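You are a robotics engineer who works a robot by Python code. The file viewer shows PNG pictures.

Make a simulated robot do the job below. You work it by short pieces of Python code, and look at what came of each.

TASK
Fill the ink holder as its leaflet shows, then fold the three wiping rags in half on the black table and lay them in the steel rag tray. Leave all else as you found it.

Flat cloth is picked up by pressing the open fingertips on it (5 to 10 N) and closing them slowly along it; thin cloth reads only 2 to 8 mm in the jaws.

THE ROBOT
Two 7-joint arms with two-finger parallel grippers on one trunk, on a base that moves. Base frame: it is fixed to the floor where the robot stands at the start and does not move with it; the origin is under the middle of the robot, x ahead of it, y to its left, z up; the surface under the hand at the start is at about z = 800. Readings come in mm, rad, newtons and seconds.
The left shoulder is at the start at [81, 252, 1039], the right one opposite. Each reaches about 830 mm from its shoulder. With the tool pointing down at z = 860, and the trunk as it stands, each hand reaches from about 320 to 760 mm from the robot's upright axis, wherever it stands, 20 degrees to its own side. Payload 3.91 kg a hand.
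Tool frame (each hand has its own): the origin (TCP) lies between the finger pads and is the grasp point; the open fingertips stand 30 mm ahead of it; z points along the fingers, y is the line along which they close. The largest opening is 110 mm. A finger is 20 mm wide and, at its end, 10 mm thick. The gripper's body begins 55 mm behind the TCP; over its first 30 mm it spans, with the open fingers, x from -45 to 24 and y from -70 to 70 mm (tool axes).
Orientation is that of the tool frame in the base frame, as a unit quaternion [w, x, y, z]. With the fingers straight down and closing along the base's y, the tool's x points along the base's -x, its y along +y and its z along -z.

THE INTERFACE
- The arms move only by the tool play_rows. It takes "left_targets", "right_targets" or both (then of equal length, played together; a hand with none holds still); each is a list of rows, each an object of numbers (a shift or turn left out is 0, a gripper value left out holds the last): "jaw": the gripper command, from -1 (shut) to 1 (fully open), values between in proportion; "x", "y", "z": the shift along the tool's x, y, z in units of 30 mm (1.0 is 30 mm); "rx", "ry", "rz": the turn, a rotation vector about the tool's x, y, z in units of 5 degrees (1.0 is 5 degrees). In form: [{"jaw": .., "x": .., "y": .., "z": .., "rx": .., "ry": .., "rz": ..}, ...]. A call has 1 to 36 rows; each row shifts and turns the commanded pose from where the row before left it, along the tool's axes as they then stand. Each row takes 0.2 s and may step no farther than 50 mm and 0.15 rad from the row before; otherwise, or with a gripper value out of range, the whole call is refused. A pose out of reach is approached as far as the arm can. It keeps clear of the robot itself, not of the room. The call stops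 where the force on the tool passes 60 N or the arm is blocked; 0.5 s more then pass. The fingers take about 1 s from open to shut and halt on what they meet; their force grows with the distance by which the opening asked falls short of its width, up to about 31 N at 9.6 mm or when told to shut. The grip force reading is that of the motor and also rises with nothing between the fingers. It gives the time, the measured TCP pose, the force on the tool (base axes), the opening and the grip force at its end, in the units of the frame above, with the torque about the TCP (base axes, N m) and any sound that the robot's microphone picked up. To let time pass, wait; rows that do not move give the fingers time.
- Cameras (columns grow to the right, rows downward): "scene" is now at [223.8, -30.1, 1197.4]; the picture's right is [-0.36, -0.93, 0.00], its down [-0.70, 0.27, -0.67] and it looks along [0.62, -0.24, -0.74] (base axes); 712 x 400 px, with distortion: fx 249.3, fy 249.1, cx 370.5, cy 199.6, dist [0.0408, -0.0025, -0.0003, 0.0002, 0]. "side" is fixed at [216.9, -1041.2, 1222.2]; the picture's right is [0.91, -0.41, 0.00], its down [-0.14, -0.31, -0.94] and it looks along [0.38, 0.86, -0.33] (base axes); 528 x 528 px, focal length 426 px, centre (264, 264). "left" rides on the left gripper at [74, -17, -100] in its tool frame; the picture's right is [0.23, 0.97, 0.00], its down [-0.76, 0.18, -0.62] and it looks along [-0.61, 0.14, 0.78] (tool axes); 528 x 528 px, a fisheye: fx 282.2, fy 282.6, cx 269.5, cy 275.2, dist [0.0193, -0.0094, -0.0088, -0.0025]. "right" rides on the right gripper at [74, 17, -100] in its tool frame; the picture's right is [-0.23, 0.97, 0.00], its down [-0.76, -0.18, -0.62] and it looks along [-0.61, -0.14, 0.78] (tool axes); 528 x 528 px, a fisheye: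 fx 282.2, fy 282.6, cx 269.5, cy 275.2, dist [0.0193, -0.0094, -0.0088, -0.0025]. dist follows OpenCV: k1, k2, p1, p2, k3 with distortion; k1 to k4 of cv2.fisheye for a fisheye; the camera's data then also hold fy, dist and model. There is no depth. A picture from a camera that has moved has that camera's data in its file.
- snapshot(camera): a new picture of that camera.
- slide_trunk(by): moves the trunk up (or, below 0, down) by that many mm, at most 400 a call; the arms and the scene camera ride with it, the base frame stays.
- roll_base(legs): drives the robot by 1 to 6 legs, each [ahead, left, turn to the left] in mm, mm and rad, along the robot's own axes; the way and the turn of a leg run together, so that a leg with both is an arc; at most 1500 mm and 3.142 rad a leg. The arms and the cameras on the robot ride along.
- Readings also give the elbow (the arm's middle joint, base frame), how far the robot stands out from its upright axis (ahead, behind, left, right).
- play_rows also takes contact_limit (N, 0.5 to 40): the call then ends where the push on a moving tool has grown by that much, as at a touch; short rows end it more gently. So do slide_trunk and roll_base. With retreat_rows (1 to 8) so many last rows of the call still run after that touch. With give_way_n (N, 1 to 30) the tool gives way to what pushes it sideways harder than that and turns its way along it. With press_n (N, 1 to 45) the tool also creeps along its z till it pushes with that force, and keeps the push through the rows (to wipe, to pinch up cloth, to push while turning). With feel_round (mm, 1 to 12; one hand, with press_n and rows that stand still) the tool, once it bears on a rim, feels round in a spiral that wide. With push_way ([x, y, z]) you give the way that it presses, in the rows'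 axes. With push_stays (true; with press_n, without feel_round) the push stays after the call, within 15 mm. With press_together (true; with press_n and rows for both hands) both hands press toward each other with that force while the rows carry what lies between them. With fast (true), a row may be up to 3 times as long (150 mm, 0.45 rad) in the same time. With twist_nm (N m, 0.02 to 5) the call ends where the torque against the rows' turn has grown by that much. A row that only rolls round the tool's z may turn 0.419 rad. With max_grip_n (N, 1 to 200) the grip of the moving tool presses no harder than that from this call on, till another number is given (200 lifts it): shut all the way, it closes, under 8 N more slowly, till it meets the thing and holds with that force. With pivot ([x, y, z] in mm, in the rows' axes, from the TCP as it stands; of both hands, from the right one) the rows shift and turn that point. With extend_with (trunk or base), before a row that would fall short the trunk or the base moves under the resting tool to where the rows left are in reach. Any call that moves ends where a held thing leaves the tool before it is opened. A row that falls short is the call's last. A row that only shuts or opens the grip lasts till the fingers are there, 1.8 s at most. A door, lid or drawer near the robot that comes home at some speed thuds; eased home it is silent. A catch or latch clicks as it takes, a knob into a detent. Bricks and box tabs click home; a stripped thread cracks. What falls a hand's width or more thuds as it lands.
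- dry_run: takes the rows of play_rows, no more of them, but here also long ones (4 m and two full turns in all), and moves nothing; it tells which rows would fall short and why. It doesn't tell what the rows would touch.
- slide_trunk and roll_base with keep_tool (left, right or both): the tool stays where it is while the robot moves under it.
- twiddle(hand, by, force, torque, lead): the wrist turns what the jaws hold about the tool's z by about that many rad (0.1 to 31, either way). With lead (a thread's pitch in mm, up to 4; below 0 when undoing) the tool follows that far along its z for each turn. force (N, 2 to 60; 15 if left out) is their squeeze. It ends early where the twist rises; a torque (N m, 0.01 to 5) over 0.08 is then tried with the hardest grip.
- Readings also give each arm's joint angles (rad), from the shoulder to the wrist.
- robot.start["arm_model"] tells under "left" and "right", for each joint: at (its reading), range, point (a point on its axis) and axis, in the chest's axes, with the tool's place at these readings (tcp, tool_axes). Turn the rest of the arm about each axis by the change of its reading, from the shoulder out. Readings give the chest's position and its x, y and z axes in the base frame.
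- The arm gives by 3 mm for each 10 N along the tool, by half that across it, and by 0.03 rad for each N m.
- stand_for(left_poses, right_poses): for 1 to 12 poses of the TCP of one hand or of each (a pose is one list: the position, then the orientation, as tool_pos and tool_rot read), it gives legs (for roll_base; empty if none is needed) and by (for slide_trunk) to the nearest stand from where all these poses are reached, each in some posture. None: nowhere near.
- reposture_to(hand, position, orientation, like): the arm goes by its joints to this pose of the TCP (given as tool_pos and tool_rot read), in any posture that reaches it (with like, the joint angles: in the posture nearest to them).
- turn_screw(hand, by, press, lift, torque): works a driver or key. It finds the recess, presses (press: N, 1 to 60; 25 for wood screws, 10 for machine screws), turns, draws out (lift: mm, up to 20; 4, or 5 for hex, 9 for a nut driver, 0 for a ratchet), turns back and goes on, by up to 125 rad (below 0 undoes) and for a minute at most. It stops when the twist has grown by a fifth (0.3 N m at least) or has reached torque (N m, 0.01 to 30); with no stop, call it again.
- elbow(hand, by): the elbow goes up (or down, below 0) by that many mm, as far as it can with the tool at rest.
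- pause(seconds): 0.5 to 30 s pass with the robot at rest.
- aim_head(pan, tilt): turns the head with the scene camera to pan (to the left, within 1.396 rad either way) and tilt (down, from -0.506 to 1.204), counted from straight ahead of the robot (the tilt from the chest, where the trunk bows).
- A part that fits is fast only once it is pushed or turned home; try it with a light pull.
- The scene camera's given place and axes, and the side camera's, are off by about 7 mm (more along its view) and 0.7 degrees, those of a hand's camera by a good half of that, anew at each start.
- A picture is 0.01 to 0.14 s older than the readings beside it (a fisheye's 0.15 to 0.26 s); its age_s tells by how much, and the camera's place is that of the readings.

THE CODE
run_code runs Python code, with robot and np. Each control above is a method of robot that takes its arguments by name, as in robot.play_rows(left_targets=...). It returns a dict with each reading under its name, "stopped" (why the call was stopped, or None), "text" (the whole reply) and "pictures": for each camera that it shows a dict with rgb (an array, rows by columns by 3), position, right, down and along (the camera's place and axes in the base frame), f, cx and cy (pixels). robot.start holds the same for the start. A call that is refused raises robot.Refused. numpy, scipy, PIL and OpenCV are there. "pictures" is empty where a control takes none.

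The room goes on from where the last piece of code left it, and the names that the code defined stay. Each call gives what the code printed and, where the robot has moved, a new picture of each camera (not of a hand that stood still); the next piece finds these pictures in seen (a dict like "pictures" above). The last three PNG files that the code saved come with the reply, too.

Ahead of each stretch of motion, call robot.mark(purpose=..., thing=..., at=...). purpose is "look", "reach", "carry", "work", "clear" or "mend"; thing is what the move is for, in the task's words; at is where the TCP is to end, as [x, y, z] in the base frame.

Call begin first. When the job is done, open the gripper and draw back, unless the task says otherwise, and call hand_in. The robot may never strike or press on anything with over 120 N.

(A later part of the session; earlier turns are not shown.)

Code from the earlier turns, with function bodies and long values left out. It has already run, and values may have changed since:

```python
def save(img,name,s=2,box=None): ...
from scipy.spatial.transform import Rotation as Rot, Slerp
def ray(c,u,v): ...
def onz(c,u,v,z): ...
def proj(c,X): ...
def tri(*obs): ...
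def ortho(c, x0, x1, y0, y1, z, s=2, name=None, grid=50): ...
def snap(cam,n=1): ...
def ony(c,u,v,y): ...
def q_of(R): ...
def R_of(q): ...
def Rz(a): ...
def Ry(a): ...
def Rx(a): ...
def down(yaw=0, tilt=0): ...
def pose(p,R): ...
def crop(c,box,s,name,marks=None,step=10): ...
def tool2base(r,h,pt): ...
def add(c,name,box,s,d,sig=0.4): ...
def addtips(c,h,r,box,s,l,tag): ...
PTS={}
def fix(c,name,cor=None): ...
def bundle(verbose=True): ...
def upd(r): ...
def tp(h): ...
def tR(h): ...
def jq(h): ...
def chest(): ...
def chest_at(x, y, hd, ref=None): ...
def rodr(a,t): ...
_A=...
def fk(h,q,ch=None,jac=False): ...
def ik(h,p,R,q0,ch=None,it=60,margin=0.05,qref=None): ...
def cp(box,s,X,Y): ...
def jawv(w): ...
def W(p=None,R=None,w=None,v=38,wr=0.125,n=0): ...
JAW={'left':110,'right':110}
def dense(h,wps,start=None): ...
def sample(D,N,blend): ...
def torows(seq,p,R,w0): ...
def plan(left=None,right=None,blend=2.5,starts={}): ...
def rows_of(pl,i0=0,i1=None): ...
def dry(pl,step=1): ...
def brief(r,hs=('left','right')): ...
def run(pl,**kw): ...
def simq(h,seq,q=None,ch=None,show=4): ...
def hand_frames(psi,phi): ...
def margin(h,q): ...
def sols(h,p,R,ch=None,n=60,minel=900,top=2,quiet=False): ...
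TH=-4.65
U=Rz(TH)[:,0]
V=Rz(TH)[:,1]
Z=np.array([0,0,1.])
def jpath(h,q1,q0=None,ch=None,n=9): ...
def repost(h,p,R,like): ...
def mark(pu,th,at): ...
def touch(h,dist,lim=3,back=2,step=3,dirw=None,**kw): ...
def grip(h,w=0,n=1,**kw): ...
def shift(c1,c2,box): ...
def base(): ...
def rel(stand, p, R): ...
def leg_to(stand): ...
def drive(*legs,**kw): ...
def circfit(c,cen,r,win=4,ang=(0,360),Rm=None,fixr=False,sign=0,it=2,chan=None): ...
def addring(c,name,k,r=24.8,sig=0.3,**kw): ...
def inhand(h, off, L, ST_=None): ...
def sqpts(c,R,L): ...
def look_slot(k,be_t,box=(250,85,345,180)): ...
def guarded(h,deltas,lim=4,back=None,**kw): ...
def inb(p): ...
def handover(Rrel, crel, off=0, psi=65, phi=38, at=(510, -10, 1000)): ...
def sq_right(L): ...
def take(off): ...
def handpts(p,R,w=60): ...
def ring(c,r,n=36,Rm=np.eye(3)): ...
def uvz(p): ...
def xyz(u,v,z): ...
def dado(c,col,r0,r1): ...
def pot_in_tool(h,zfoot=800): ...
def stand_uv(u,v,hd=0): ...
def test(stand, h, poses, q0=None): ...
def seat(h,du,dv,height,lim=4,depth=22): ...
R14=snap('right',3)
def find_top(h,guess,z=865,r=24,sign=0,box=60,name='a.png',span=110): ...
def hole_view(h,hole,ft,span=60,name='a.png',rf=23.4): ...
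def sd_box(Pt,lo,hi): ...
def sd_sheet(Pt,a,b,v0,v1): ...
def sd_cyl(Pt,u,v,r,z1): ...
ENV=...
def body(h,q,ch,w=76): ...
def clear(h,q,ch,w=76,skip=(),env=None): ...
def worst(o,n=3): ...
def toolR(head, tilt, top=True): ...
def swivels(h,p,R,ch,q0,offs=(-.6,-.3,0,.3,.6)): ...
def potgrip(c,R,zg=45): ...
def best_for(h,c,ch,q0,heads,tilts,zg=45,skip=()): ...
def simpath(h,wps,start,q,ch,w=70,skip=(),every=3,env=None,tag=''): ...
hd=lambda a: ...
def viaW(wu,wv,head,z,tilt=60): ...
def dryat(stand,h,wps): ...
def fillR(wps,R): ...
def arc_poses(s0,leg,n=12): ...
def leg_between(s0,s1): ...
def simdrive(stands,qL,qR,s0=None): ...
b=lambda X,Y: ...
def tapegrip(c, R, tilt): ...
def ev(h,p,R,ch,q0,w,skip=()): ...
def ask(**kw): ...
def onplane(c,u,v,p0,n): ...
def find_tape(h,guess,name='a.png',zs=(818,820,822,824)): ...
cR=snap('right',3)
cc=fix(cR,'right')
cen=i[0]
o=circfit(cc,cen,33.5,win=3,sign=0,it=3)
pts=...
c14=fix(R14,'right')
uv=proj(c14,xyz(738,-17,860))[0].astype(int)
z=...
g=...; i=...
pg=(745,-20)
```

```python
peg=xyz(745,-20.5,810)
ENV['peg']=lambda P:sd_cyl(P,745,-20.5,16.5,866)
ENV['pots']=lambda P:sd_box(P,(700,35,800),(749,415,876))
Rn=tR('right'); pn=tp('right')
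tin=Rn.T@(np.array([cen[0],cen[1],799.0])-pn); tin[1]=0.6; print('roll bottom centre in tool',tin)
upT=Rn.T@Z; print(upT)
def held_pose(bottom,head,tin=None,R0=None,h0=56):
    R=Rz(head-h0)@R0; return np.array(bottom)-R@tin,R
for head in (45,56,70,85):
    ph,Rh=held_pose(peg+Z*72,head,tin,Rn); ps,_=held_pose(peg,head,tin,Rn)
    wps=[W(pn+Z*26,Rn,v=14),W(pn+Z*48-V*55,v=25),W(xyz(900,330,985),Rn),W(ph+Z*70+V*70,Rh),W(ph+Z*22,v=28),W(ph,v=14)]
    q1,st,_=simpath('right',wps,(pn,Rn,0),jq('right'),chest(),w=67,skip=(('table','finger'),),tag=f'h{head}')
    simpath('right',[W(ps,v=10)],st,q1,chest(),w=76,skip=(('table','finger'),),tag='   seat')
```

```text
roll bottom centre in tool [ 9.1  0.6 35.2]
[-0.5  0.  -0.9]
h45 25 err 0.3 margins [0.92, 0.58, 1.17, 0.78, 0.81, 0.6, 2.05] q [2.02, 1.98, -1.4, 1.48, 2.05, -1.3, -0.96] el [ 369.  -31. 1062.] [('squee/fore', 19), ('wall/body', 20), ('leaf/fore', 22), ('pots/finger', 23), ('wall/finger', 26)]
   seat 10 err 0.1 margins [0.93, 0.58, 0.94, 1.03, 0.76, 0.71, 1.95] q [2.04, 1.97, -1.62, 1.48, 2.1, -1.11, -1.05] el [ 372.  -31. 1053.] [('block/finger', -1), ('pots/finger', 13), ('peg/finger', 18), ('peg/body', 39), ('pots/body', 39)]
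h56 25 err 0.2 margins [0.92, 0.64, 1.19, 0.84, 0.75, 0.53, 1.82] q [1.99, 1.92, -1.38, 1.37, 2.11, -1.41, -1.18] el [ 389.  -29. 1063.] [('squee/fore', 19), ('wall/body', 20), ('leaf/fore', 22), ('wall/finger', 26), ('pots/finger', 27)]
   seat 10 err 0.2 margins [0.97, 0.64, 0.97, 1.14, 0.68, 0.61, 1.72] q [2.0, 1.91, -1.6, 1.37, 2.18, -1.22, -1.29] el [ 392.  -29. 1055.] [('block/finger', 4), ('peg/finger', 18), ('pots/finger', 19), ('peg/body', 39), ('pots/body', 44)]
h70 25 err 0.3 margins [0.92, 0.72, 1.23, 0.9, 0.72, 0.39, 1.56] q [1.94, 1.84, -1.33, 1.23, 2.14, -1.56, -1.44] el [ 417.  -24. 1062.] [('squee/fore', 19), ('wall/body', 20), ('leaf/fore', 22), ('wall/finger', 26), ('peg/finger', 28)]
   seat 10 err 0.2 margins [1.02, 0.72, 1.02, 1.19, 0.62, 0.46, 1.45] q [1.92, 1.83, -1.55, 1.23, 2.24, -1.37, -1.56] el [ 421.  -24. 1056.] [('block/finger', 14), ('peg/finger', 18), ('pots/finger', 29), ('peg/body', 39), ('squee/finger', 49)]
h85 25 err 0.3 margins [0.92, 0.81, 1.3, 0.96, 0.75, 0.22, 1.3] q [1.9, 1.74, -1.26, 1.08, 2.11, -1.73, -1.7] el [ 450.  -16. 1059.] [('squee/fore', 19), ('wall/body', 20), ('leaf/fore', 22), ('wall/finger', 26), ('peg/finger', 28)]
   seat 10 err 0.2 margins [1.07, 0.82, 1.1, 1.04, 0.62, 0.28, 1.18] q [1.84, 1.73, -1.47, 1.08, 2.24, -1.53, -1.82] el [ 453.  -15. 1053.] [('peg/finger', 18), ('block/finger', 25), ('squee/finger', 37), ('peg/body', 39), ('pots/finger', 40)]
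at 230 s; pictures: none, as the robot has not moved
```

```python
head=68
ph,Rh=held_pose(peg+Z*88,head,tin,Rn); ps,_=held_pose(peg,head,tin,Rn)
wps=[W(pn+Z*26,Rn,v=14),W(pn+Z*48-V*55,v=25),W(xyz(900,330,985),Rn),W(ph+Z*55+V*70,Rh),W(ph+Z*16,v=28),W(ph,v=14)]
simpath('right',wps,(pn,Rn,0),jq('right'),chest(),w=67,skip=(('table','finger'),))
pl=plan(right=wps); d=dry(pl)
print(np.array([uvz(p+R@tin) for p,R,_ in pl['right']]).round().astype(int).tolist())
if 'short' not in d['text']:
    mark('carry','tape roll',ps); r=run(pl)
```

```text
25 err 0.3 margins [0.92, 0.71, 1.28, 0.89, 0.74, 0.39, 1.62] q [1.96, 1.85, -1.29, 1.24, 2.12, -1.58, -1.38] el [ 414.  -25. 1064.] [('squee/fore', 19), ('wall/body', 20), ('leaf/fore', 22), ('wall/finger', 26), ('pots/elbow', 30)]
dry 25 rows: every row is in reach
[[979, 526, 802], [979, 526, 810], [979, 520, 822], [979, 506, 832], [978, 484, 843], [971, 460, 857], [959, 434, 875], [944, 408, 896], [929, 381, 917], [914, 354, 936], [898, 325, 947], [880, 294, 951], [863, 262, 951], [845, 230, 951], [827, 198, 952], [809, 166, 952], [791, 133, 952], [774, 101, 952], [758, 70, 951], [748, 42, 946], [745, 17, 935], [745, -4, 921], [745, -17, 909], [745, -21, 901], [745, -21, 898]]
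t 235.4 stopped: None | base [220.6, 488.9, 0.301] chest [282.2, 507.3, 1053.3]
  right [733.7, -89.2, 931.3] F [-0.5, 0.7, -0.8] T [0.02, 0.0, -0.05] w 66.9 31.0 q [1.96, 1.87, -1.3, 1.27, 2.13, -1.56, -1.37] el [404.8, -60.6, 1065.3]
   ["right joints allow a turn about the tool's z of: [4.712, -1.571]"]
  err right [-3.2  1.1 -1.6] [0.03, -0.37, -0.43]
at 235 s; pictures: scene, right, side
```

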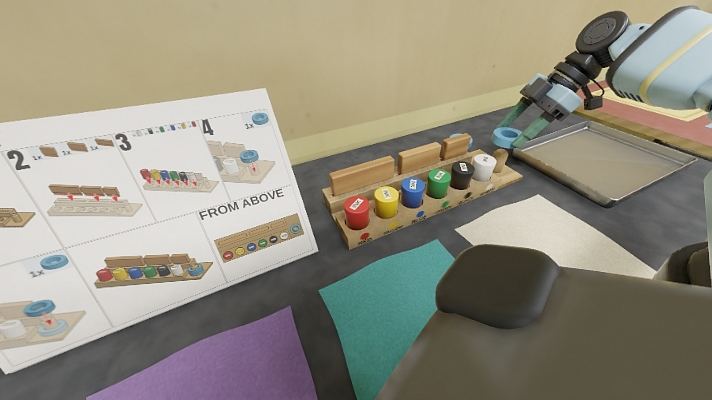

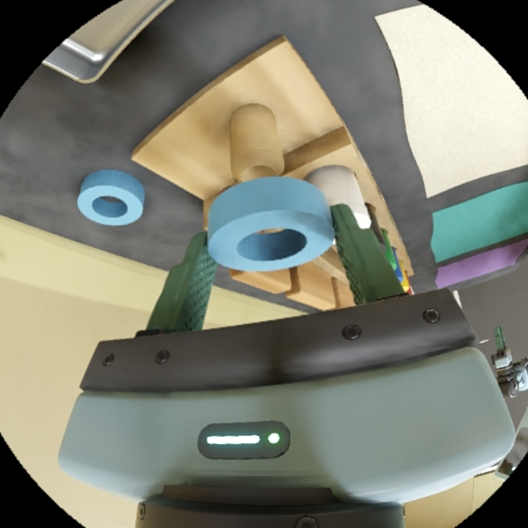

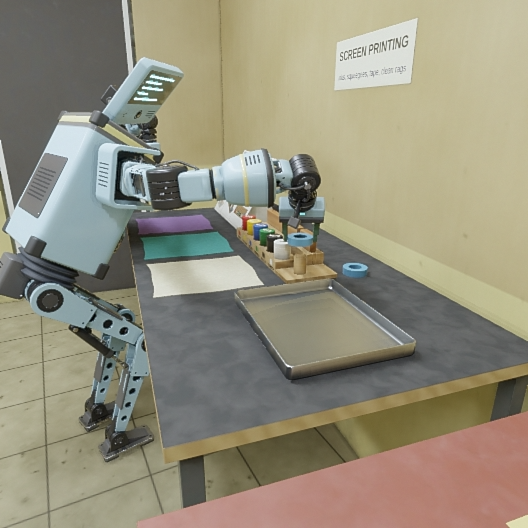

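```python
cR=snap('right',3); cc=fix(cR,'right'); Rr=tR('right'); pr=tp('right')
bot=pr+Rr@tin; top=bot+Z*18
i=circfit(cc,top,18.5,win=4,sign=1,it=4); o=circfit(cc,i[0],33.5,win=3,it=3); print('model',uvz(top),'inner',uvz(i[0]),i[1],'outer',uvz(o[0]),o[1])
b_=circfit(cc,peg,16.5,win=4,fixr=True,ang=(TH+head+180-75,TH+head+180+75),it=3); print('peg base',uvz(b_[0]),b_[2])
t_=circfit(cc,peg+Z*56,11,win=4,fixr=True,ang=(TH+head+180-85,TH+head+180+85),it=3,sign=-1); print('peg top',uvz(t_[0]),t_[2])
crop(cc,(190,90,350,280),5,'a.png',proj(cc,np.vstack([ring(i[0],33.5),ring(i[0],18.5),ring(peg,16.5),ring(peg+Z*47,16.5),ring(peg+Z*56,11)])))
res=find_tape('right',xyz(902,-44,800),'b.png',zs=(816,818,820))
```

```text
model [742.  -19.7 914.4] inner [741.3 -20.8 914.4] 18.272466982525945 outer [741.4 -20.3 914.4] 33.51522462580175
peg base [744.7 -20.3 810. ] 0.10514470977865464
peg top [747.4 -19.9 866. ] 0.48596965188170027
816 inner [904.  -42.9 816. ] 18.7 0.27 outer [903.9 -42.6 816. ] 34.2 0.28
818 inner [901.2 -44.  818. ] 18.4 0.24 outer [901.2 -43.7 818. ] 33.8 0.28
820 inner [898.4 -45.1 820. ] 18.2 0.22 outer [898.3 -44.8 820. ] 33.3 0.28
at 235 s; pictures: a.png, b.png
```

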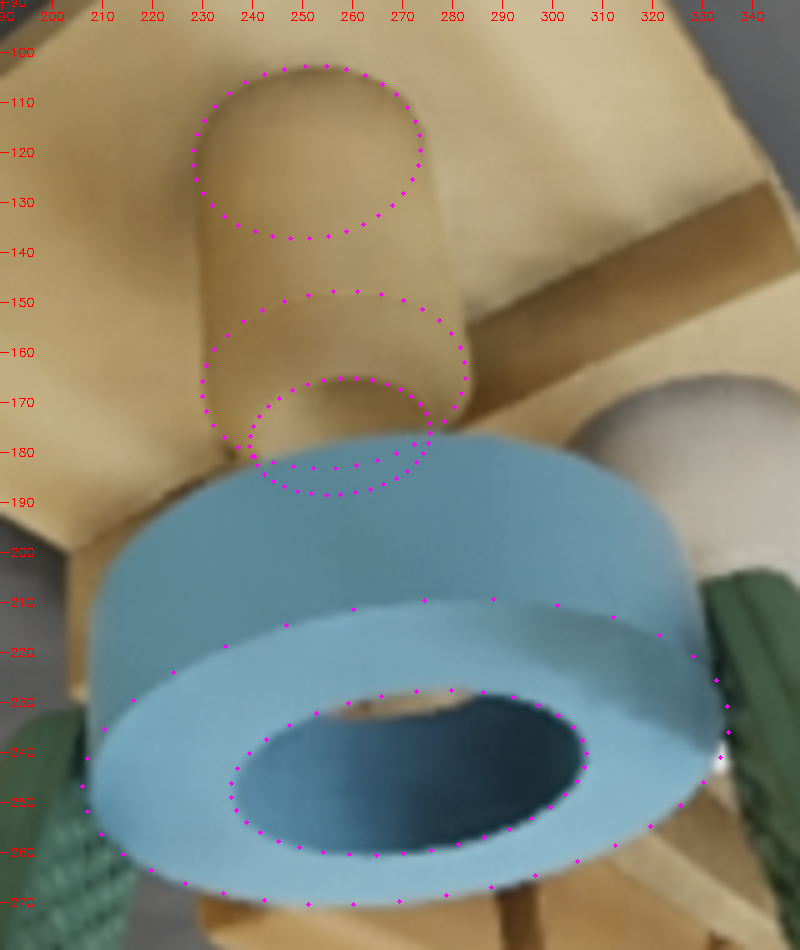

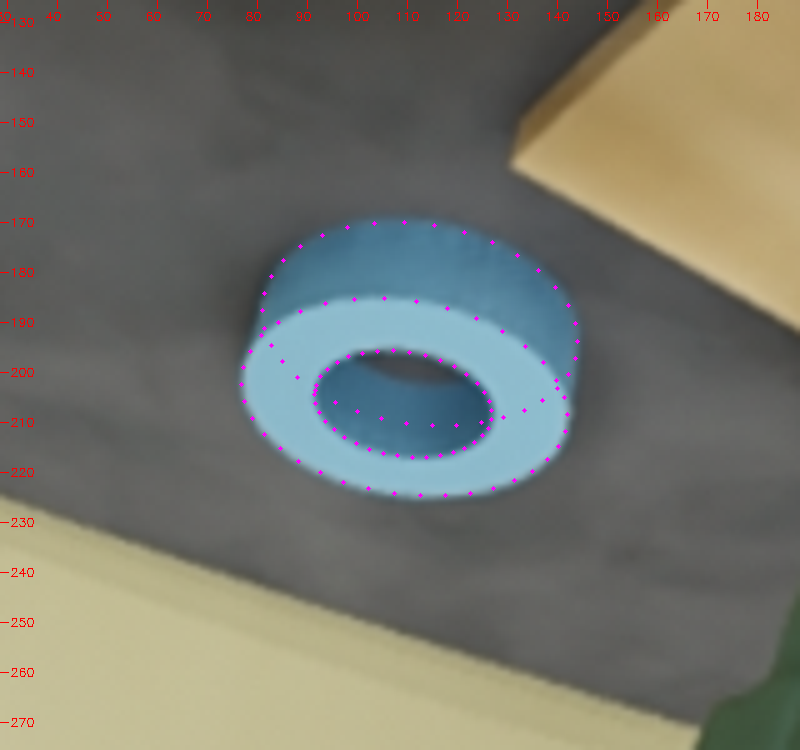

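```python
tape1=xyz(900.5,-44,800)
dl=[U*1.1+V*0.05-Z*5]*3+[-Z*5]*13+[-Z*2.5]*4
r=guarded('right',dl,6)
print('roll bottom',uvz(tp('right')+tR('right')@tin))
```

```text
t 240.0 stopped: stopped in row 20 (right hand): the force on the tool changed by as much as was asked; the commanded pose now lies on the row's line, as far along as the tool got | base [220.6, 488.9, 0.301] chest [282.1, 507.4, 1053.3]
  right [736.7, -89.7, 846.0] F [-0.3, 0.5, 0.0] T [0.02, 0.05, 0.01] w 66.9 31.0 q [1.92, 1.85, -1.55, 1.26, 2.24, -1.34, -1.51] el [412.5, -59.4, 1055.5]
   ["right joints allow a turn about the tool's z of: [4.712, -1.571]", "stopped in row 20 (right hand): the force on the tool changed by as much as was asked; the commanded pose now lies on the row's line, as far along as the tool got"]
roll bottom [745.1 -19.9 811.1]
at 240 s; pictures: scene, right, side
```

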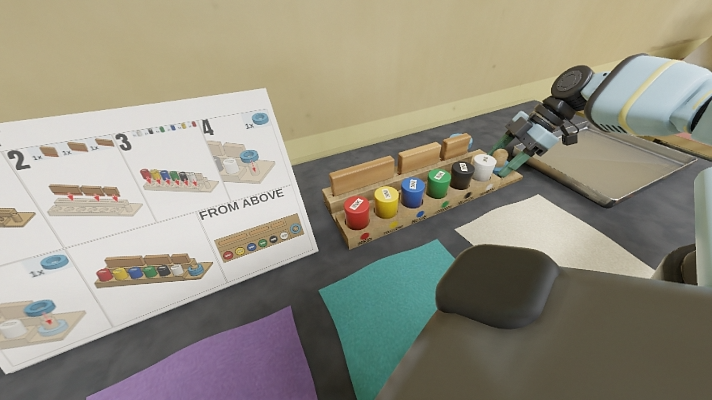

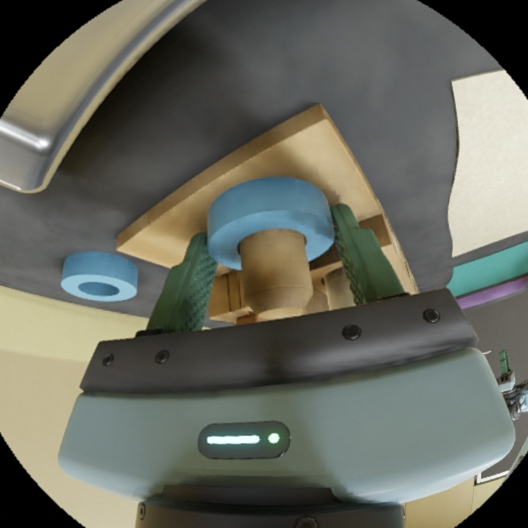

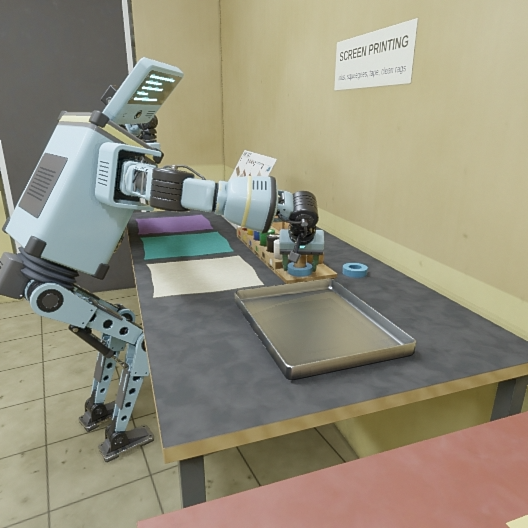

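```python
p0=tp('right'); R0=tR('right')
for h1 in (10,18,25):
    RT1=toolR(h1,31,False); pg1=tapegrip(tape1,RT1,31)
    wps=[W(p0,R0,w=84,n=2),W(p0+Z*62-hd(68)*22,R0,v=26),W(pg1+Z*70-hd(h1)*25,RT1,w=88),W(pg1+Z*25-hd(h1)*6,v=24),W(pg1,v=12)]
    q1,st,pp=simpath('right',wps,(p0,R0,67),jq('right'),chest(),w=88,skip=(('table','finger'),),tag=f'h{h1}')
    print('  wrist dist',np.linalg.norm(fk('right',q1)[2][5]-fk('right',q1)[2][1]).round(), uvz(pg1))
```

```text
h10 20 err 0.3 margins [1.03, 0.7, 1.02, 1.07, 0.62, 0.53, 1.49] q [1.76, 1.59, -1.35, 1.11, 1.84, -0.91, -0.36] el [ 495.    0. 1040.] [('peg/cam', 0), ('block/finger', 9), ('peg/finger', 9), ('squee/finger', 14), ('squee/body', 18)]
  wrist dist 576.0 [890.4 -45.8 833.4]
h18 19 err 0.3 margins [1.03, 0.7, 1.02, 0.98, 0.62, 0.53, 1.49] q [1.78, 1.56, -1.36, 1.02, 1.95, -0.96, -0.6] el [ 503.    4. 1037.] [('block/finger', 9), ('peg/finger', 9), ('peg/cam', 15), ('squee/finger', 19), ('pots/finger', 24)]
  wrist dist 588.0 [890.7 -47.2 833.4]
h25 18 err 0.3 margins [1.03, 0.7, 1.02, 0.89, 0.62, 0.53, 1.49] q [1.8, 1.53, -1.36, 0.92, 2.03, -1.04, -0.8] el [ 512.    9. 1033.] [('block/finger', 9), ('peg/finger', 9), ('squee/finger', 23), ('pots/finger', 24), ('peg/cam', 31)]
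  wrist dist 600.0 [891.2 -48.4 833.4]
at 240 s; pictures: none, as the robot has not moved
```

```python
h1=22; RT1=toolR(h1,31,False); pg1=tapegrip(tape1,RT1,31)+Z*0.5
mark('clear','tape roll',p0+Z*68-hd(68)*28)
grip('right',84)
p0=tp('right'); R0=tR('right')
wps=[W(p0+Z*68-hd(68)*28,R0,v=26),W(pg1+Z*72-hd(h1)*25,RT1,w=88),W(pg1+Z*25-hd(h1)*6,v=24),W(pg1,v=12)]
simpath('right',wps,(p0,R0,84),jq('right'),chest(),w=86,skip=(('table','finger'),))
pl=plan(right=wps); d=dry(pl)
if 'short' not in d['text']:
    mark('reach','second tape roll',pg1); r=run(pl)
```

```text
t 240.5 stopped: None | base [220.6, 488.9, 0.301] chest [282.1, 507.4, 1053.3]
  right [736.7, -89.6, 845.9] F [0.6, -0.4, 0.4] T [0.03, 0.01, 0.02] w 83.6 0.1 q [1.92, 1.85, -1.55, 1.26, 2.24, -1.34, -1.51] el [408.9, -59.0, 1056.9]
   ["right joints allow a turn about the tool's z of: [4.712, -1.571]"]
 16 err 0.1 margins [1.03, 0.7, 1.03, 0.93, 0.63, 0.51, 1.49] q [1.79, 1.54, -1.36, 0.96, 2.0, -1.0, -0.71] el [ 508.    7. 1035.] [('block/finger', 11), ('peg/finger', 14), ('squee/finger', 23), ('peg/cam', 24), ('pots/finger', 26)]
dry 16 rows: every row is in reach
t 244.1 stopped: None | base [220.6, 488.9, 0.301] chest [282.2, 507.3, 1053.3]
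  right [883.1, -117.1, 835.7] F [0.2, -0.5, -0.5] T [0.0, 0.01, -0.02] w 87.8 0.1 q [1.73, 1.54, -1.3, 0.96, 2.0, -1.01, -0.71] el [506.4, -35.5, 1034.7]
   ["right joints allow a turn about the tool's z of: [3.665, -2.269]"]
  err right [-1.   2.8  1.8] [0.24, 0.29, 0.16]
at 244 s; pictures: scene, right, side
```

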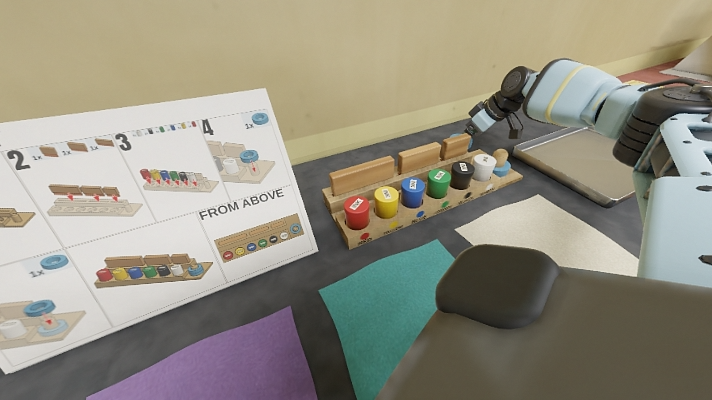

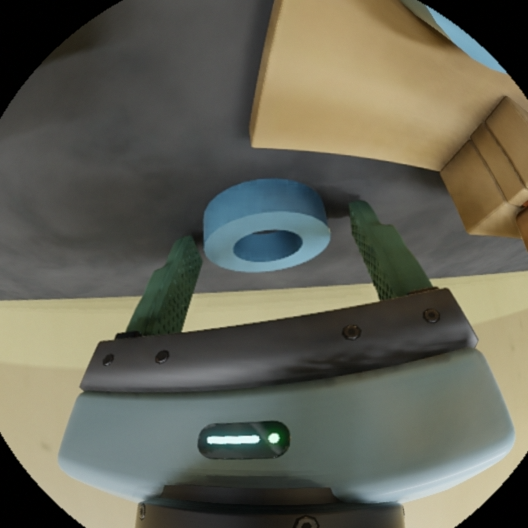

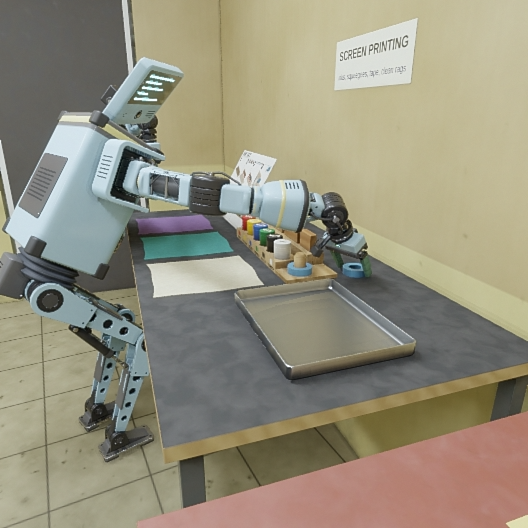

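```python
dd=tR('right').T@(pg1-tp('right'))/30
r=upd(robot.play_rows(right_targets=[dict(x=float(dd[0]),y=float(dd[1]),z=float(dd[2]),jaw=jawv(74)),dict(jaw=-1)])); JAW['right']=0; brief(r,['right'])
cR=snap('right',3); cc=fix(cR,'right'); Rn=tR('right'); pn=tp('right')
for z in (816,817,818,819):
    g=onz(cc,272,244.5,z); i=circfit(cc,g,18.3,win=6,sign=1,it=4); o=circfit(cc,i[0],33.5,win=3,it=3)
    print(z,uvz(i[0]),round(i[1],1),uvz(o[0]),round(o[1],1),Rn.T@(o[0]-Z*18-pn))
```

```text
t 245.2 stopped: None | base [220.6, 488.8, 0.301] chest [282.1, 507.3, 1053.3]
  right [884.9, -121.4, 832.4] F [-0.2, -0.5, -0.3] T [-0.01, 0.01, -0.01] w 66.5 30.9 q [1.72, 1.53, -1.29, 0.94, 2.0, -1.01, -0.73] el [511.1, -31.5, 1034.2]
   ["right joints allow a turn about the tool's z of: [3.665, -2.269]"]
816 [902.7 -44.5 816. ] 18.6 [902.7 -44.3 816. ] 33.8 [ 7.5  0.3 35.6]
817 [900.6 -45.  817. ] 18.3 [900.5 -44.8 817. ] 33.2 [ 8.8  0.6 33.7]
818 [898.6 -45.5 818. ] 18.0 [898.5 -45.4 818. ] 32.7 [10.1  0.9 31.7]
819 [896.5 -46.1 819. ] 17.7 [896.4 -46.  819. ] 32.2 [11.4  1.2 29.8]
at 245 s; pictures: scene, right, side
```

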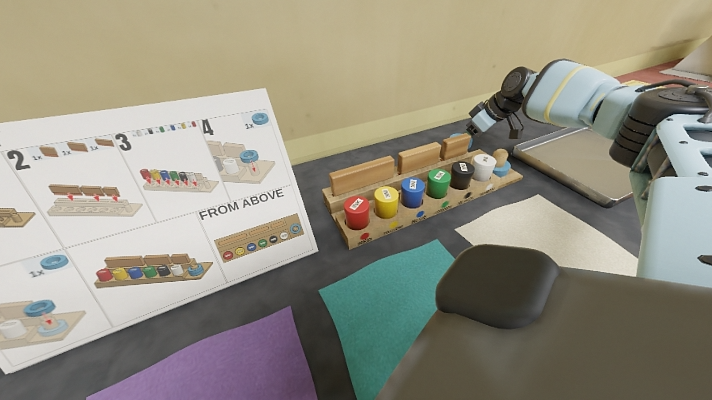

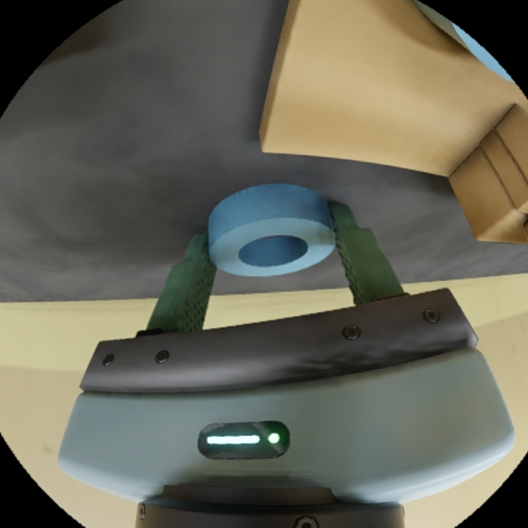

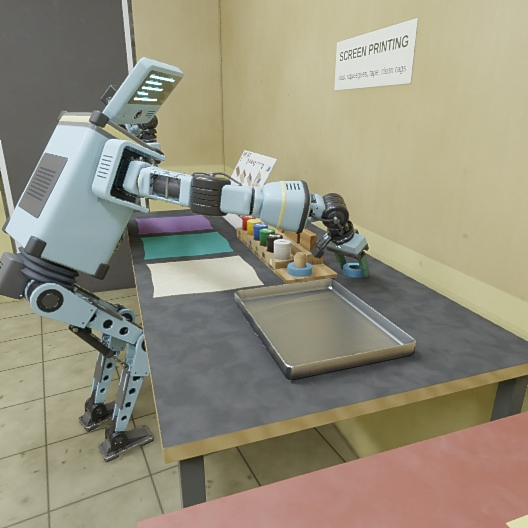

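```python
tin=np.array([8.1,0.4,34.6]); head=62
ph,Rh=held_pose(peg+Z*76,head,tin,Rn,22); ps,_=held_pose(peg+Z*18,head,tin,Rn,22)
pm,Rm_=held_pose(xyz(865,-48,885),28,tin,Rn,22)
wps=[W(pn+Z*35,Rn,v=20),W(pm,Rm_,v=32),W(ph+Z*18+U*22,Rh,v=32),W(ph,v=14)]
simpath('right',wps,(pn,Rn,0),jq('right'),chest(),w=67,skip=(('table','finger'),))
pl=plan(right=wps); d=dry(pl)
print(np.array([uvz(p+R@tin) for p,R,_ in pl['right']]).round().astype(int).tolist())
if 'short' not in d['text']:
    mark('carry','second tape roll',ps); r=run(pl)
    cR=snap('right',3); cc=fix(cR,'right'); Rr=tR('right'); pr=tp('right'); top=pr+Rr@tin+Z*18
    i=circfit(cc,top,18.5,win=4,sign=1,it=4); o=circfit(cc,i[0],33.5,win=3,it=3); print('model',uvz(top),'inner',uvz(i[0]),i[1],'outer',uvz(o[0]),o[1])
    crop(cc,(190,70,350,290),4.5,'a.png',proj(cc,np.vstack([ring(i[0],33.5),ring(i[0],18.5),ring(peg+Z*18,16.5),ring(peg+Z*47,16.5),ring(peg+Z*56,11)])))
```

```text
13 err 0.2 margins [1.09, 0.67, 1.26, 0.91, 0.69, 0.51, 1.7] q [1.88, 1.9, -1.3, 1.31, 2.17, -1.45, -1.3] el [ 400.  -28. 1072.] [('squee/finger', 22), ('peg/cam', 28), ('peg/finger', 31), ('pots/finger', 32), ('squee/body', 33)]
dry 13 rows: every row is in reach
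[[902, -45, 803], [901, -45, 815], [895, -45, 836], [883, -46, 859], [864, -45, 878], [844, -42, 889], [823, -36, 893], [803, -30, 897], [783, -25, 900], [766, -22, 899], [754, -20, 893], [747, -21, 888], [745, -20, 886]]
t 248.1 stopped: None | base [220.6, 488.9, 0.301] chest [282.2, 507.3, 1053.1]
  right [736.1, -90.1, 920.2] F [-0.6, 0.0, -0.1] T [-0.01, -0.03, 0.01] w 66.5 31.1 q [1.91, 1.89, -1.32, 1.3, 2.15, -1.47, -1.3] el [399.2, -61.7, 1068.1]
   ["right joints allow a turn about the tool's z of: [4.712, -1.745]"]
  err right [0.5 0.2 0.4] [-0.18, 0.19, 0.14]
model [745.4 -20.4 904.3] inner [747.1 -18.  904.3] 18.66110090983563 outer [747.2 -17.8 904.3] 34.07206936426935
at 248 s; pictures: scene, right, side, a.png
```

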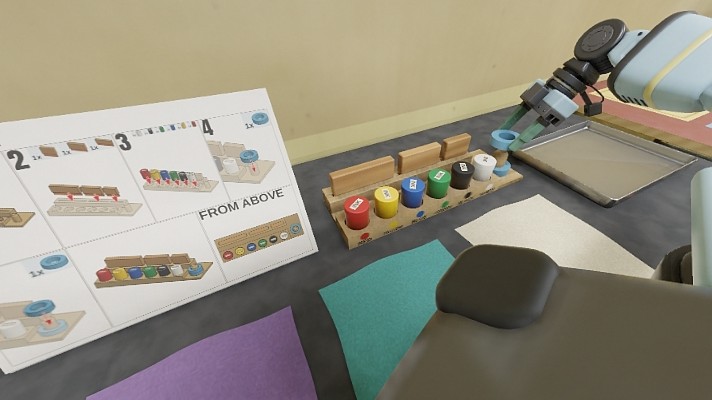

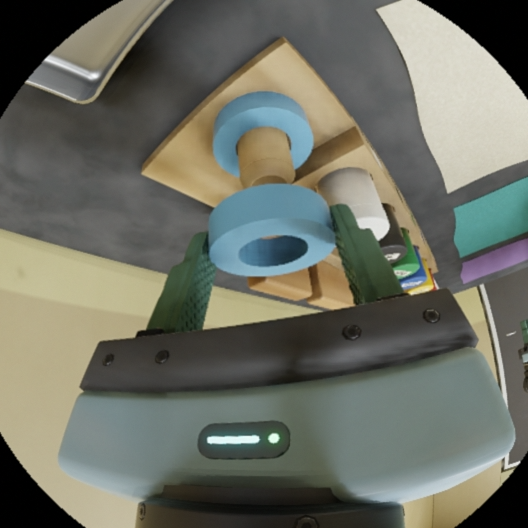

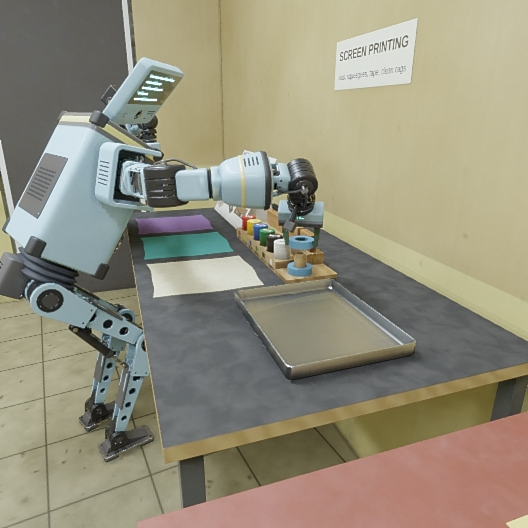

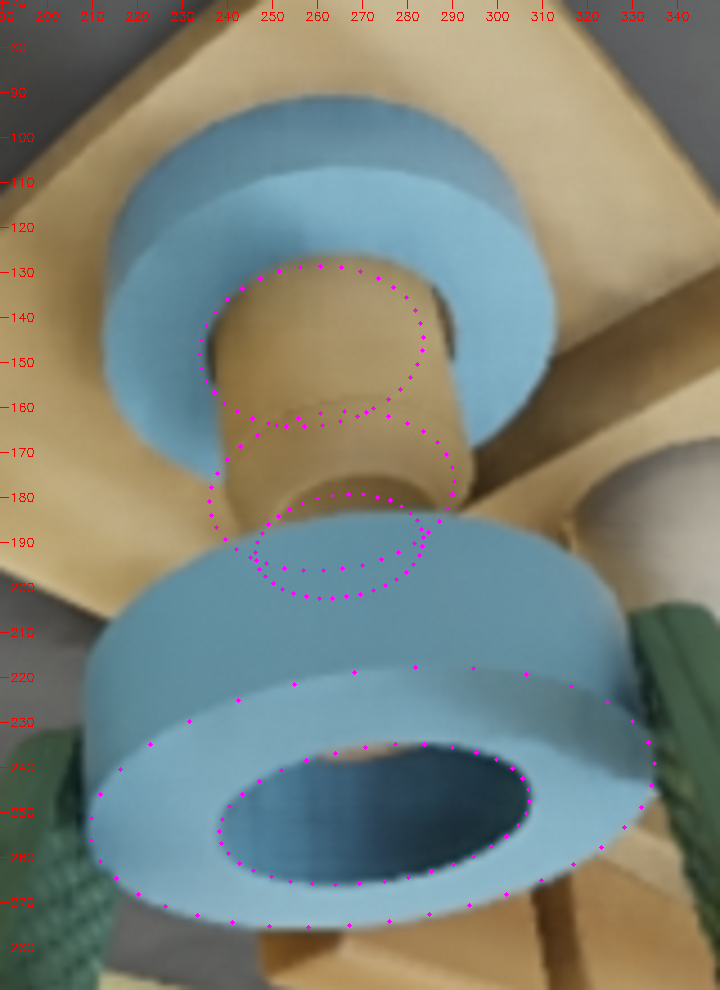

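```python
for rep in range(3):
    cR=snap('right',3); cc=fix(cR,'right')
    tp_=pr+Rr@tin+Z*18
    o=circfit(cc,tp_,33.5,win=5,it=4); cam=cc['position']; c_=cam+(o[0]-cam)*33.5/o[1]
    lo=circfit(cc,peg+Z*18,33.5,win=4,it=4,ang=(TH+head+180-120,TH+head+180+120)); l_=cam+(lo[0]-cam)*33.5/lo[1]
    print('held',uvz(c_),o[1],'lower',uvz(lo[0]),lo[1],uvz(l_),'cam',uvz(cam))
best=[]
for du in np.arange(-4,4.1,.5):
  for dv in np.arange(-4,4.1,.5):
    pc=peg+U*du+V*dv; a_=proj(cc,ring(pc+Z*56,11,180)); b_=proj(cc,ring(pc+Z*47,16.5,180)); c2=proj(cc,ring(pc+Z*18,16.5,180))
    best.append((abs(a_[:,1].min()-175)+abs(b_[:,0].max()-294.5)+abs(b_[:,0].min()-238.7)+abs(c2[:,1].min()-126.5),du,dv))
print(sorted(best)[:3])
```

```text
held [745.9 -19.6 905.3] 34.050466620591315 lower [742.9 -18.5 828. ] 33.548743407344524 [742.8 -18.6 828.2] cam [ 668.  -129.   968.8]
held [746.  -19.6 905.3] 34.04840356854835 lower [742.9 -18.5 828. ] 33.53286662360351 [742.8 -18.6 828.1] cam [ 668.  -129.   968.8]
held [745.9 -19.6 905.4] 34.05895003479935 lower [742.9 -18.5 828. ] 33.54105523908396 [742.8 -18.6 828.2] cam [ 668.  -129.   968.8]
[(np.float64(2.881166939963549), np.float64(-3.5), np.float64(-1.0)), (np.float64(3.037874247848464), np.float64(-3.0), np.float64(-0.5)), (np.float64(3.1710845000085044), np.float64(-3.0), np.float64(0.0))]
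at 248 s; pictures: none, as the robot has not moved
```

```python
dl=[-U*0.9-V*0.15-Z*5]*3+[-Z*5]*7+[-Z*2.5]*6
r=guarded('right',dl,6)
print('roll bottom',uvz(tp('right')+tR('right')@tin))
```

```text
t 251.8 stopped: stopped in row 16 (right hand): the force on the tool changed by as much as was asked; the commanded pose now lies on the row's line, as far along as the tool got | base [220.6, 488.9, 0.301] chest [282.1, 508.2, 1052.5]
  right [733.6, -90.4, 862.2] F [0.6, -1.2, 0.2] T [0.03, -0.03, -0.01] w 66.5 30.6 q [1.94, 1.9, -1.51, 1.32, 2.2, -1.32, -1.38] el [395.4, -63.5, 1058.7]
   ["right joints allow a turn about the tool's z of: [4.712, -1.571]", "stopped in row 16 (right hand): the force on the tool changed by as much as was asked; the commanded pose now lies on the row's line, as far along as the tool got"]
roll bottom [743.1 -20.8 828.3]
at 252 s; pictures: scene, right, side
```

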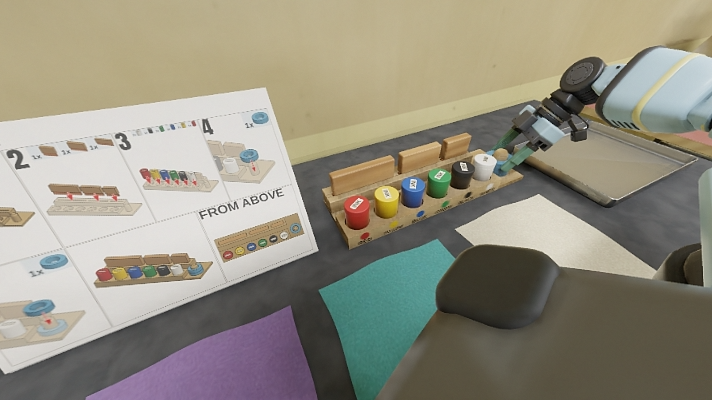

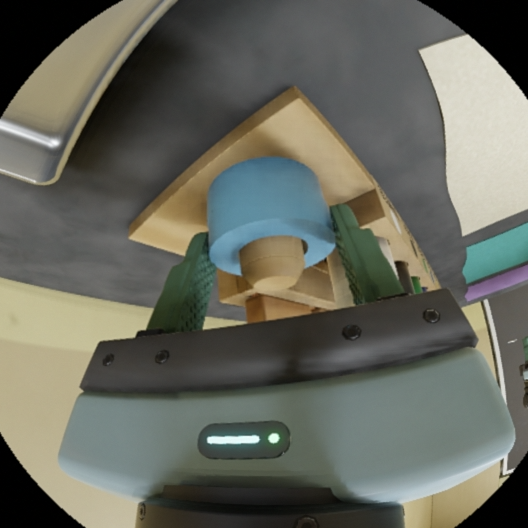

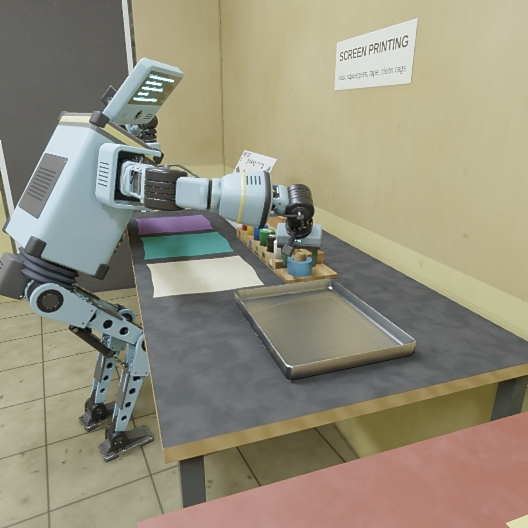

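```python
cR=snap('right',6); cc=fix(cR,'right')
im=ortho(cc,480,680,-130,170,801,s=4,name='a.png',grid=0)
crop(cc,(400,20,528,290),4,'b.png')
cS=fix(snap('scene',6),'scene'); crop(cS,(60,170,680,400),2.4,'c.png',step=50)
print({k:(np.round(v,0).tolist() if hasattr(v,'__len__') else v) for k,v in PTS.items()})
```

```text
{'bBL': [872.0, 357.0, 843.0], 'bBR': [839.0, -42.0, 844.0], 'bFL': [817.0, 359.0, 844.0], 'blue': [375.0, -135.0, 865.0], 'cFL': [650.0, 154.0, 800.0], 'cFR': [628.0, -98.0, 799.0], 'cNL': [369.0, 183.0, 800.0], 'cNR': [345.0, -69.0, 799.0], 'd0': [719.0, 333.0, 821.0], 'd1': [714.0, 268.0, 821.0], 'd2': [708.0, 201.0, 821.0], 'd3': [703.0, 135.0, 822.0], 'd4': [698.0, 69.0, 821.0], 'd5': [693.0, 4.0, 821.0], 'green': [977.0, 305.0, 867.0], 'h0': [754.0, 330.0, 833.0], 'h1': [749.0, 264.0, 832.0], 'h2': [743.0, 198.0, 832.0], 'h3': [738.0, 133.0, 832.0], 'h4': [732.0, 67.0, 832.0], 'h5': [727.0, 1.0, 832.0], 'kFL': [722.0, 369.0, 831.0], 'kFLb': [721.0, 368.0, 799.0], 'mBL': [369.0, -226.0, 811.0], 'mBR': [371.0, -337.0, 811.0], 'mFL': [394.0, -227.0, 818.0], 'mFR': [396.0, -336.0, 817.0], 'mKL': [444.0, -227.0, 819.0], 'mKR': [446.0, -335.0, 819.0], 'pBR': [832.0, -129.0, 810.0], 'pFR': [684.0, -118.0, 809.0], 'pFRb': [684.0, -117.0, 799.0], 's0': [842.0, 345.0, 843.0], 's1': [825.0, 190.0, 846.0], 's2': [826.0, 177.0, 844.0], 's3': [817.0, 63.0, 844.0], 's4': [816.0, 49.0, 844.0], 's5': [810.0, -30.0, 844.0], 'tFL': [674.0, 454.0, 800.0], 'tFR': [650.0, 201.0, 800.0], 'tNL': [392.0, 482.0, 800.0], 'tNR': [369.0, 231.0, 800.0], 'tape1': [897.0, -117.0, 817.0], 'tape2': [1017.0, 445.0, 820.0], 'vFR': [672.0, 503.0, 800.0], 'vNL': [417.0, 783.0, 800.0], 'vNR': [393.0, 530.0, 800.0], 'white': [805.0, -559.0, 865.0], 'yellow': [426.0, -503.0, 865.0], 'red':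 [1021.0, 593.0, 866.0]}
at 252 s; pictures: a.png, b.png, c.png
```

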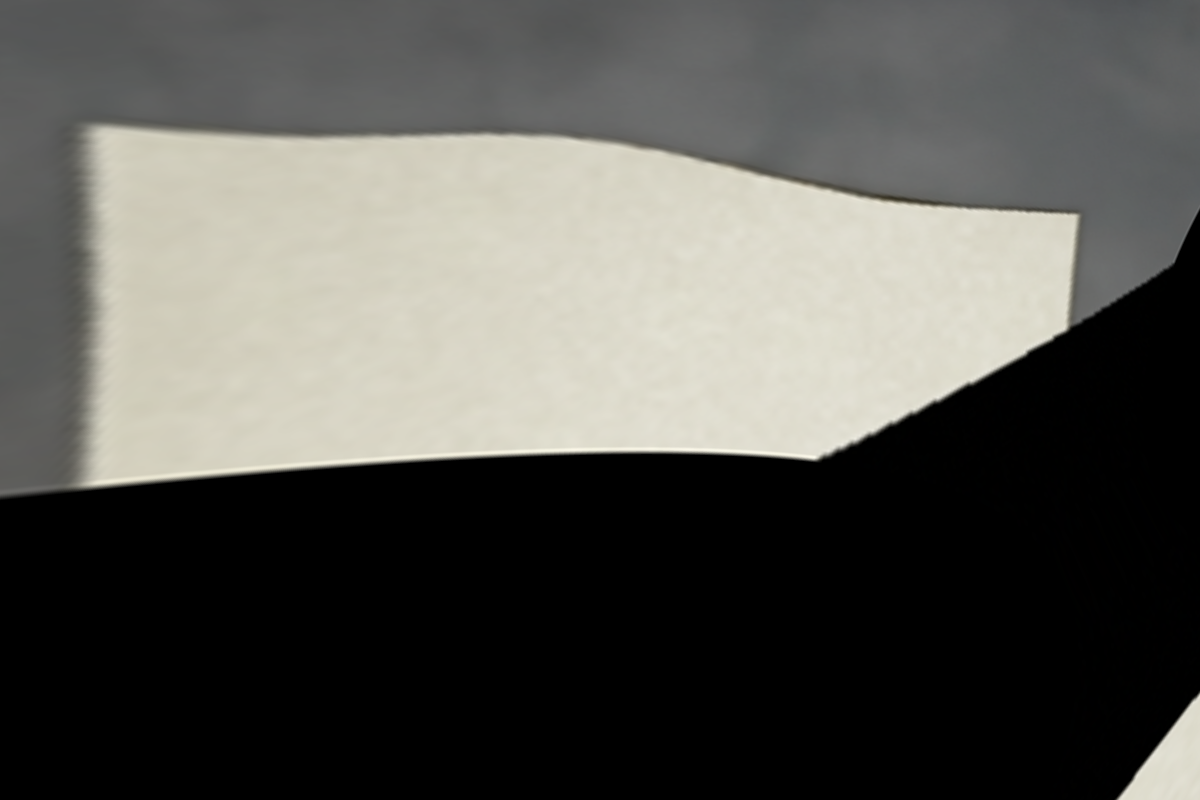

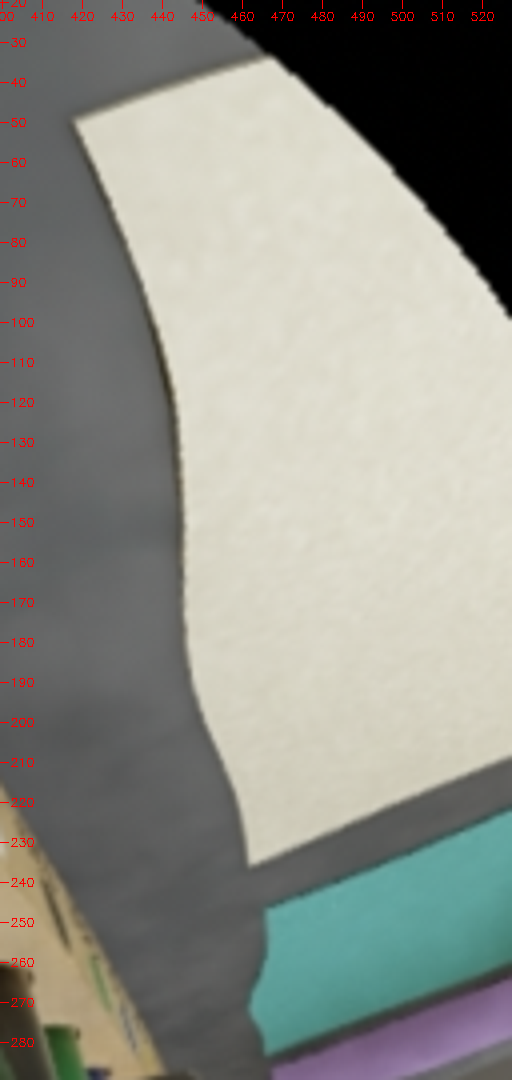

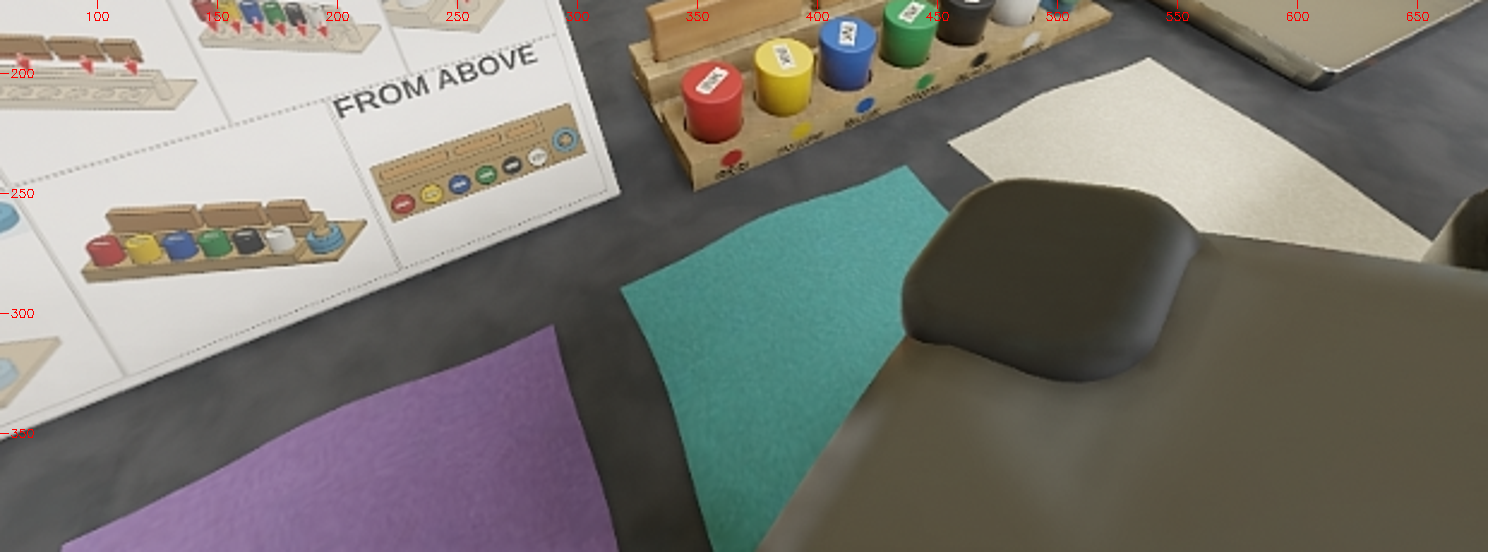

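```python
def RF(yaw=0,tilt=0): return Rot.from_rotvec(-np.radians(tilt)*V).as_matrix()@down(TH+yaw)
def tipW(u,v,z,yaw=0,tilt=0,**k): R=RF(yaw,tilt); return W(xyz(u,v,z)-R[:,2]*30,R,**k)
print({h:np.round(_A[h]['rg'],2).tolist() for h in ('left','right')})
for ub in (-45,):
  S=stand_uv(ub,690,0); ch=chest_at(*S)
  for h,sg in (('left',1),('right',-1)):
    q=jq(h); vc=690
    st=(xyz(ub+400,vc+sg*300,1000),RF(0),60)
    # get into the parked pose
    if h=='right':
        B=base(); pk_=np.array([B[0],B[1],0])+Rz(B[2])@[400,-300,1000]
        q,_,_=simpath(h,[W(tp(h)+Z*70-hd(62)*30),W(pk_,down(B[2]))],(tp(h),tR(h),84),q,chest(),tag='park')
    q,st,_=simpath(h,[tipW(620,vc+sg*99,860),tipW(620,vc+sg*99,803)],st,q,ch,w=40,skip=(('table','finger'),),tag=h+' pinch')
    q,st,_=simpath(h,[tipW(620,vc+sg*81,803),tipW(490,vc+sg*81,910,0,15),tipW(360,vc+sg*81,812,0,30)],st,q,ch,w=4,skip=(('table','finger'),),tag=h+' fold')
    q,st,_=simpath(h,[tipW(370,vc+sg*120,860,0,20),tipW(480,vc+sg*100,850,90,0),tipW(480,vc+sg*90,805,90,0)],st,q,ch,w=50,skip=(('table','finger'),),tag=h+' crease')
    q,st,_=simpath(h,[tipW(440,vc+sg*90,990,90,0)],st,q,ch,w=5,skip=(('table','finger'),),tag=h+' lift')
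```

```text
{'left': [[-1.15, 2.97], [-0.4, 2.57], [-2.57, 2.57], [0.03, 2.51], [-2.86, 2.86], [-2.01, 2.01], [-3.0, 3.0]], 'right': [[-1.15, 2.97], [-0.4, 2.57], [-2.57, 2.57], [0.03, 2.51], [-2.86, 2.86], [-2.01, 2.01], [-3.0, 3.0]]}
left pinch 14 err 0.1 margins [0.26, 0.56, 0.75, 0.37, 1.5, 0.27, 0.57] q [2.24, 0.16, -1.82, 0.89, -1.36, 1.44, -2.43] el [ 370.  966. 1058.] [('leaf/finger', 84), ('leaf/body', 86), ('table/body', 87), ('table/wrist', 110), ('leaf/wrist', 111)]
left fold 13 err 0.3 margins [0.41, 0.55, 0.57, 0.07, 0.79, 0.57, 0.59] q [2.48, 0.37, -1.99, 2.45, -2.08, 1.41, -0.98] el [ 344. 1036. 1129.] [('table/body', 76), ('leaf/finger', 86), ('leaf/body', 88), ('table/wrist', 101), ('table/cam', 106)]
left crease 19 err 0.2 margins [0.37, 0.8, 0.58, 0.07, 0.83, 0.61, 1.74] q [2.39, 0.41, -1.92, 1.68, -1.38, 1.3, -0.36] el [ 347. 1048. 1102.] [('table/body', 82), ('table/wrist', 108), ('table/cam', 110), ('table/fore', 163), ('leaf/finger', 192)]
left lift 8 err 0.1 margins [0.28, 0.81, 0.65, 0.78, 1.49, 0.42, 2.64] q [2.68, 0.45, -1.73, 1.7, -1.09, 1.58, -0.35] el [ 310. 1059. 1192.] [('table/body', 96), ('table/wrist', 119), ('table/cam', 126), ('table/fore', 177), ('leaf/body', 199)]
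park 17 err 0.2 margins [0.74, 0.55, 1.07, 0.3, 0.66, 0.05, 1.62] q [2.22, 1.12, -1.14, 2.16, 1.89, -1.96, 1.11] el [ 613.   98. 1066.] [('block/finger', 13), ('peg/finger', 15), ('pots/finger', 28), ('table/finger', 38), ('squee/finger', 41)]
right pinch 14 err 0.1 margins [0.74, 0.57, 1.15, 0.37, 0.98, 0.05, 1.88] q [2.06, 0.17, -1.41, 0.89, 1.41, -1.62, 0.72] el [ 369.  412. 1012.] [('leaf/finger', 84), ('leaf/body', 86), ('table/body', 87), ('table/wrist', 110), ('leaf/wrist', 111)]
right fold 13 err 0.2 margins [0.81, 0.56, 0.97, 0.07, 1.45, 0.2, 1.1] q [2.01, 0.47, -1.59, 2.45, 0.93, -1.81, 1.91] el [344. 315. 994.] [('table/body', 76), ('leaf/finger', 86), ('leaf/body', 88), ('table/wrist', 101), ('table/cam', 106)]
right crease 19 err 0.3 margins [0.83, 0.85, 1.0, 0.07, 1.31, 0.21, 1.12] q [2.08, 0.45, -1.51, 1.68, 1.5, -1.61, -0.34] el [ 349.  321. 1016.] [('table/body', 82), ('table/wrist', 108), ('table/cam', 110), ('table/elbow', 113), ('table/fore', 129)]
right lift 8 err 0.1 margins [0.61, 0.84, 1.07, 0.78, 1.05, 0.13, 2.67] q [2.36, 0.43, -1.32, 1.7, 1.81, -1.88, -0.24] el [ 343.  324. 1110.] [('table/body', 96), ('table/wrist', 119), ('table/cam', 126), ('table/elbow', 134), ('table/fore', 149)]
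at 252 s; pictures: none, as the robot has not moved
```

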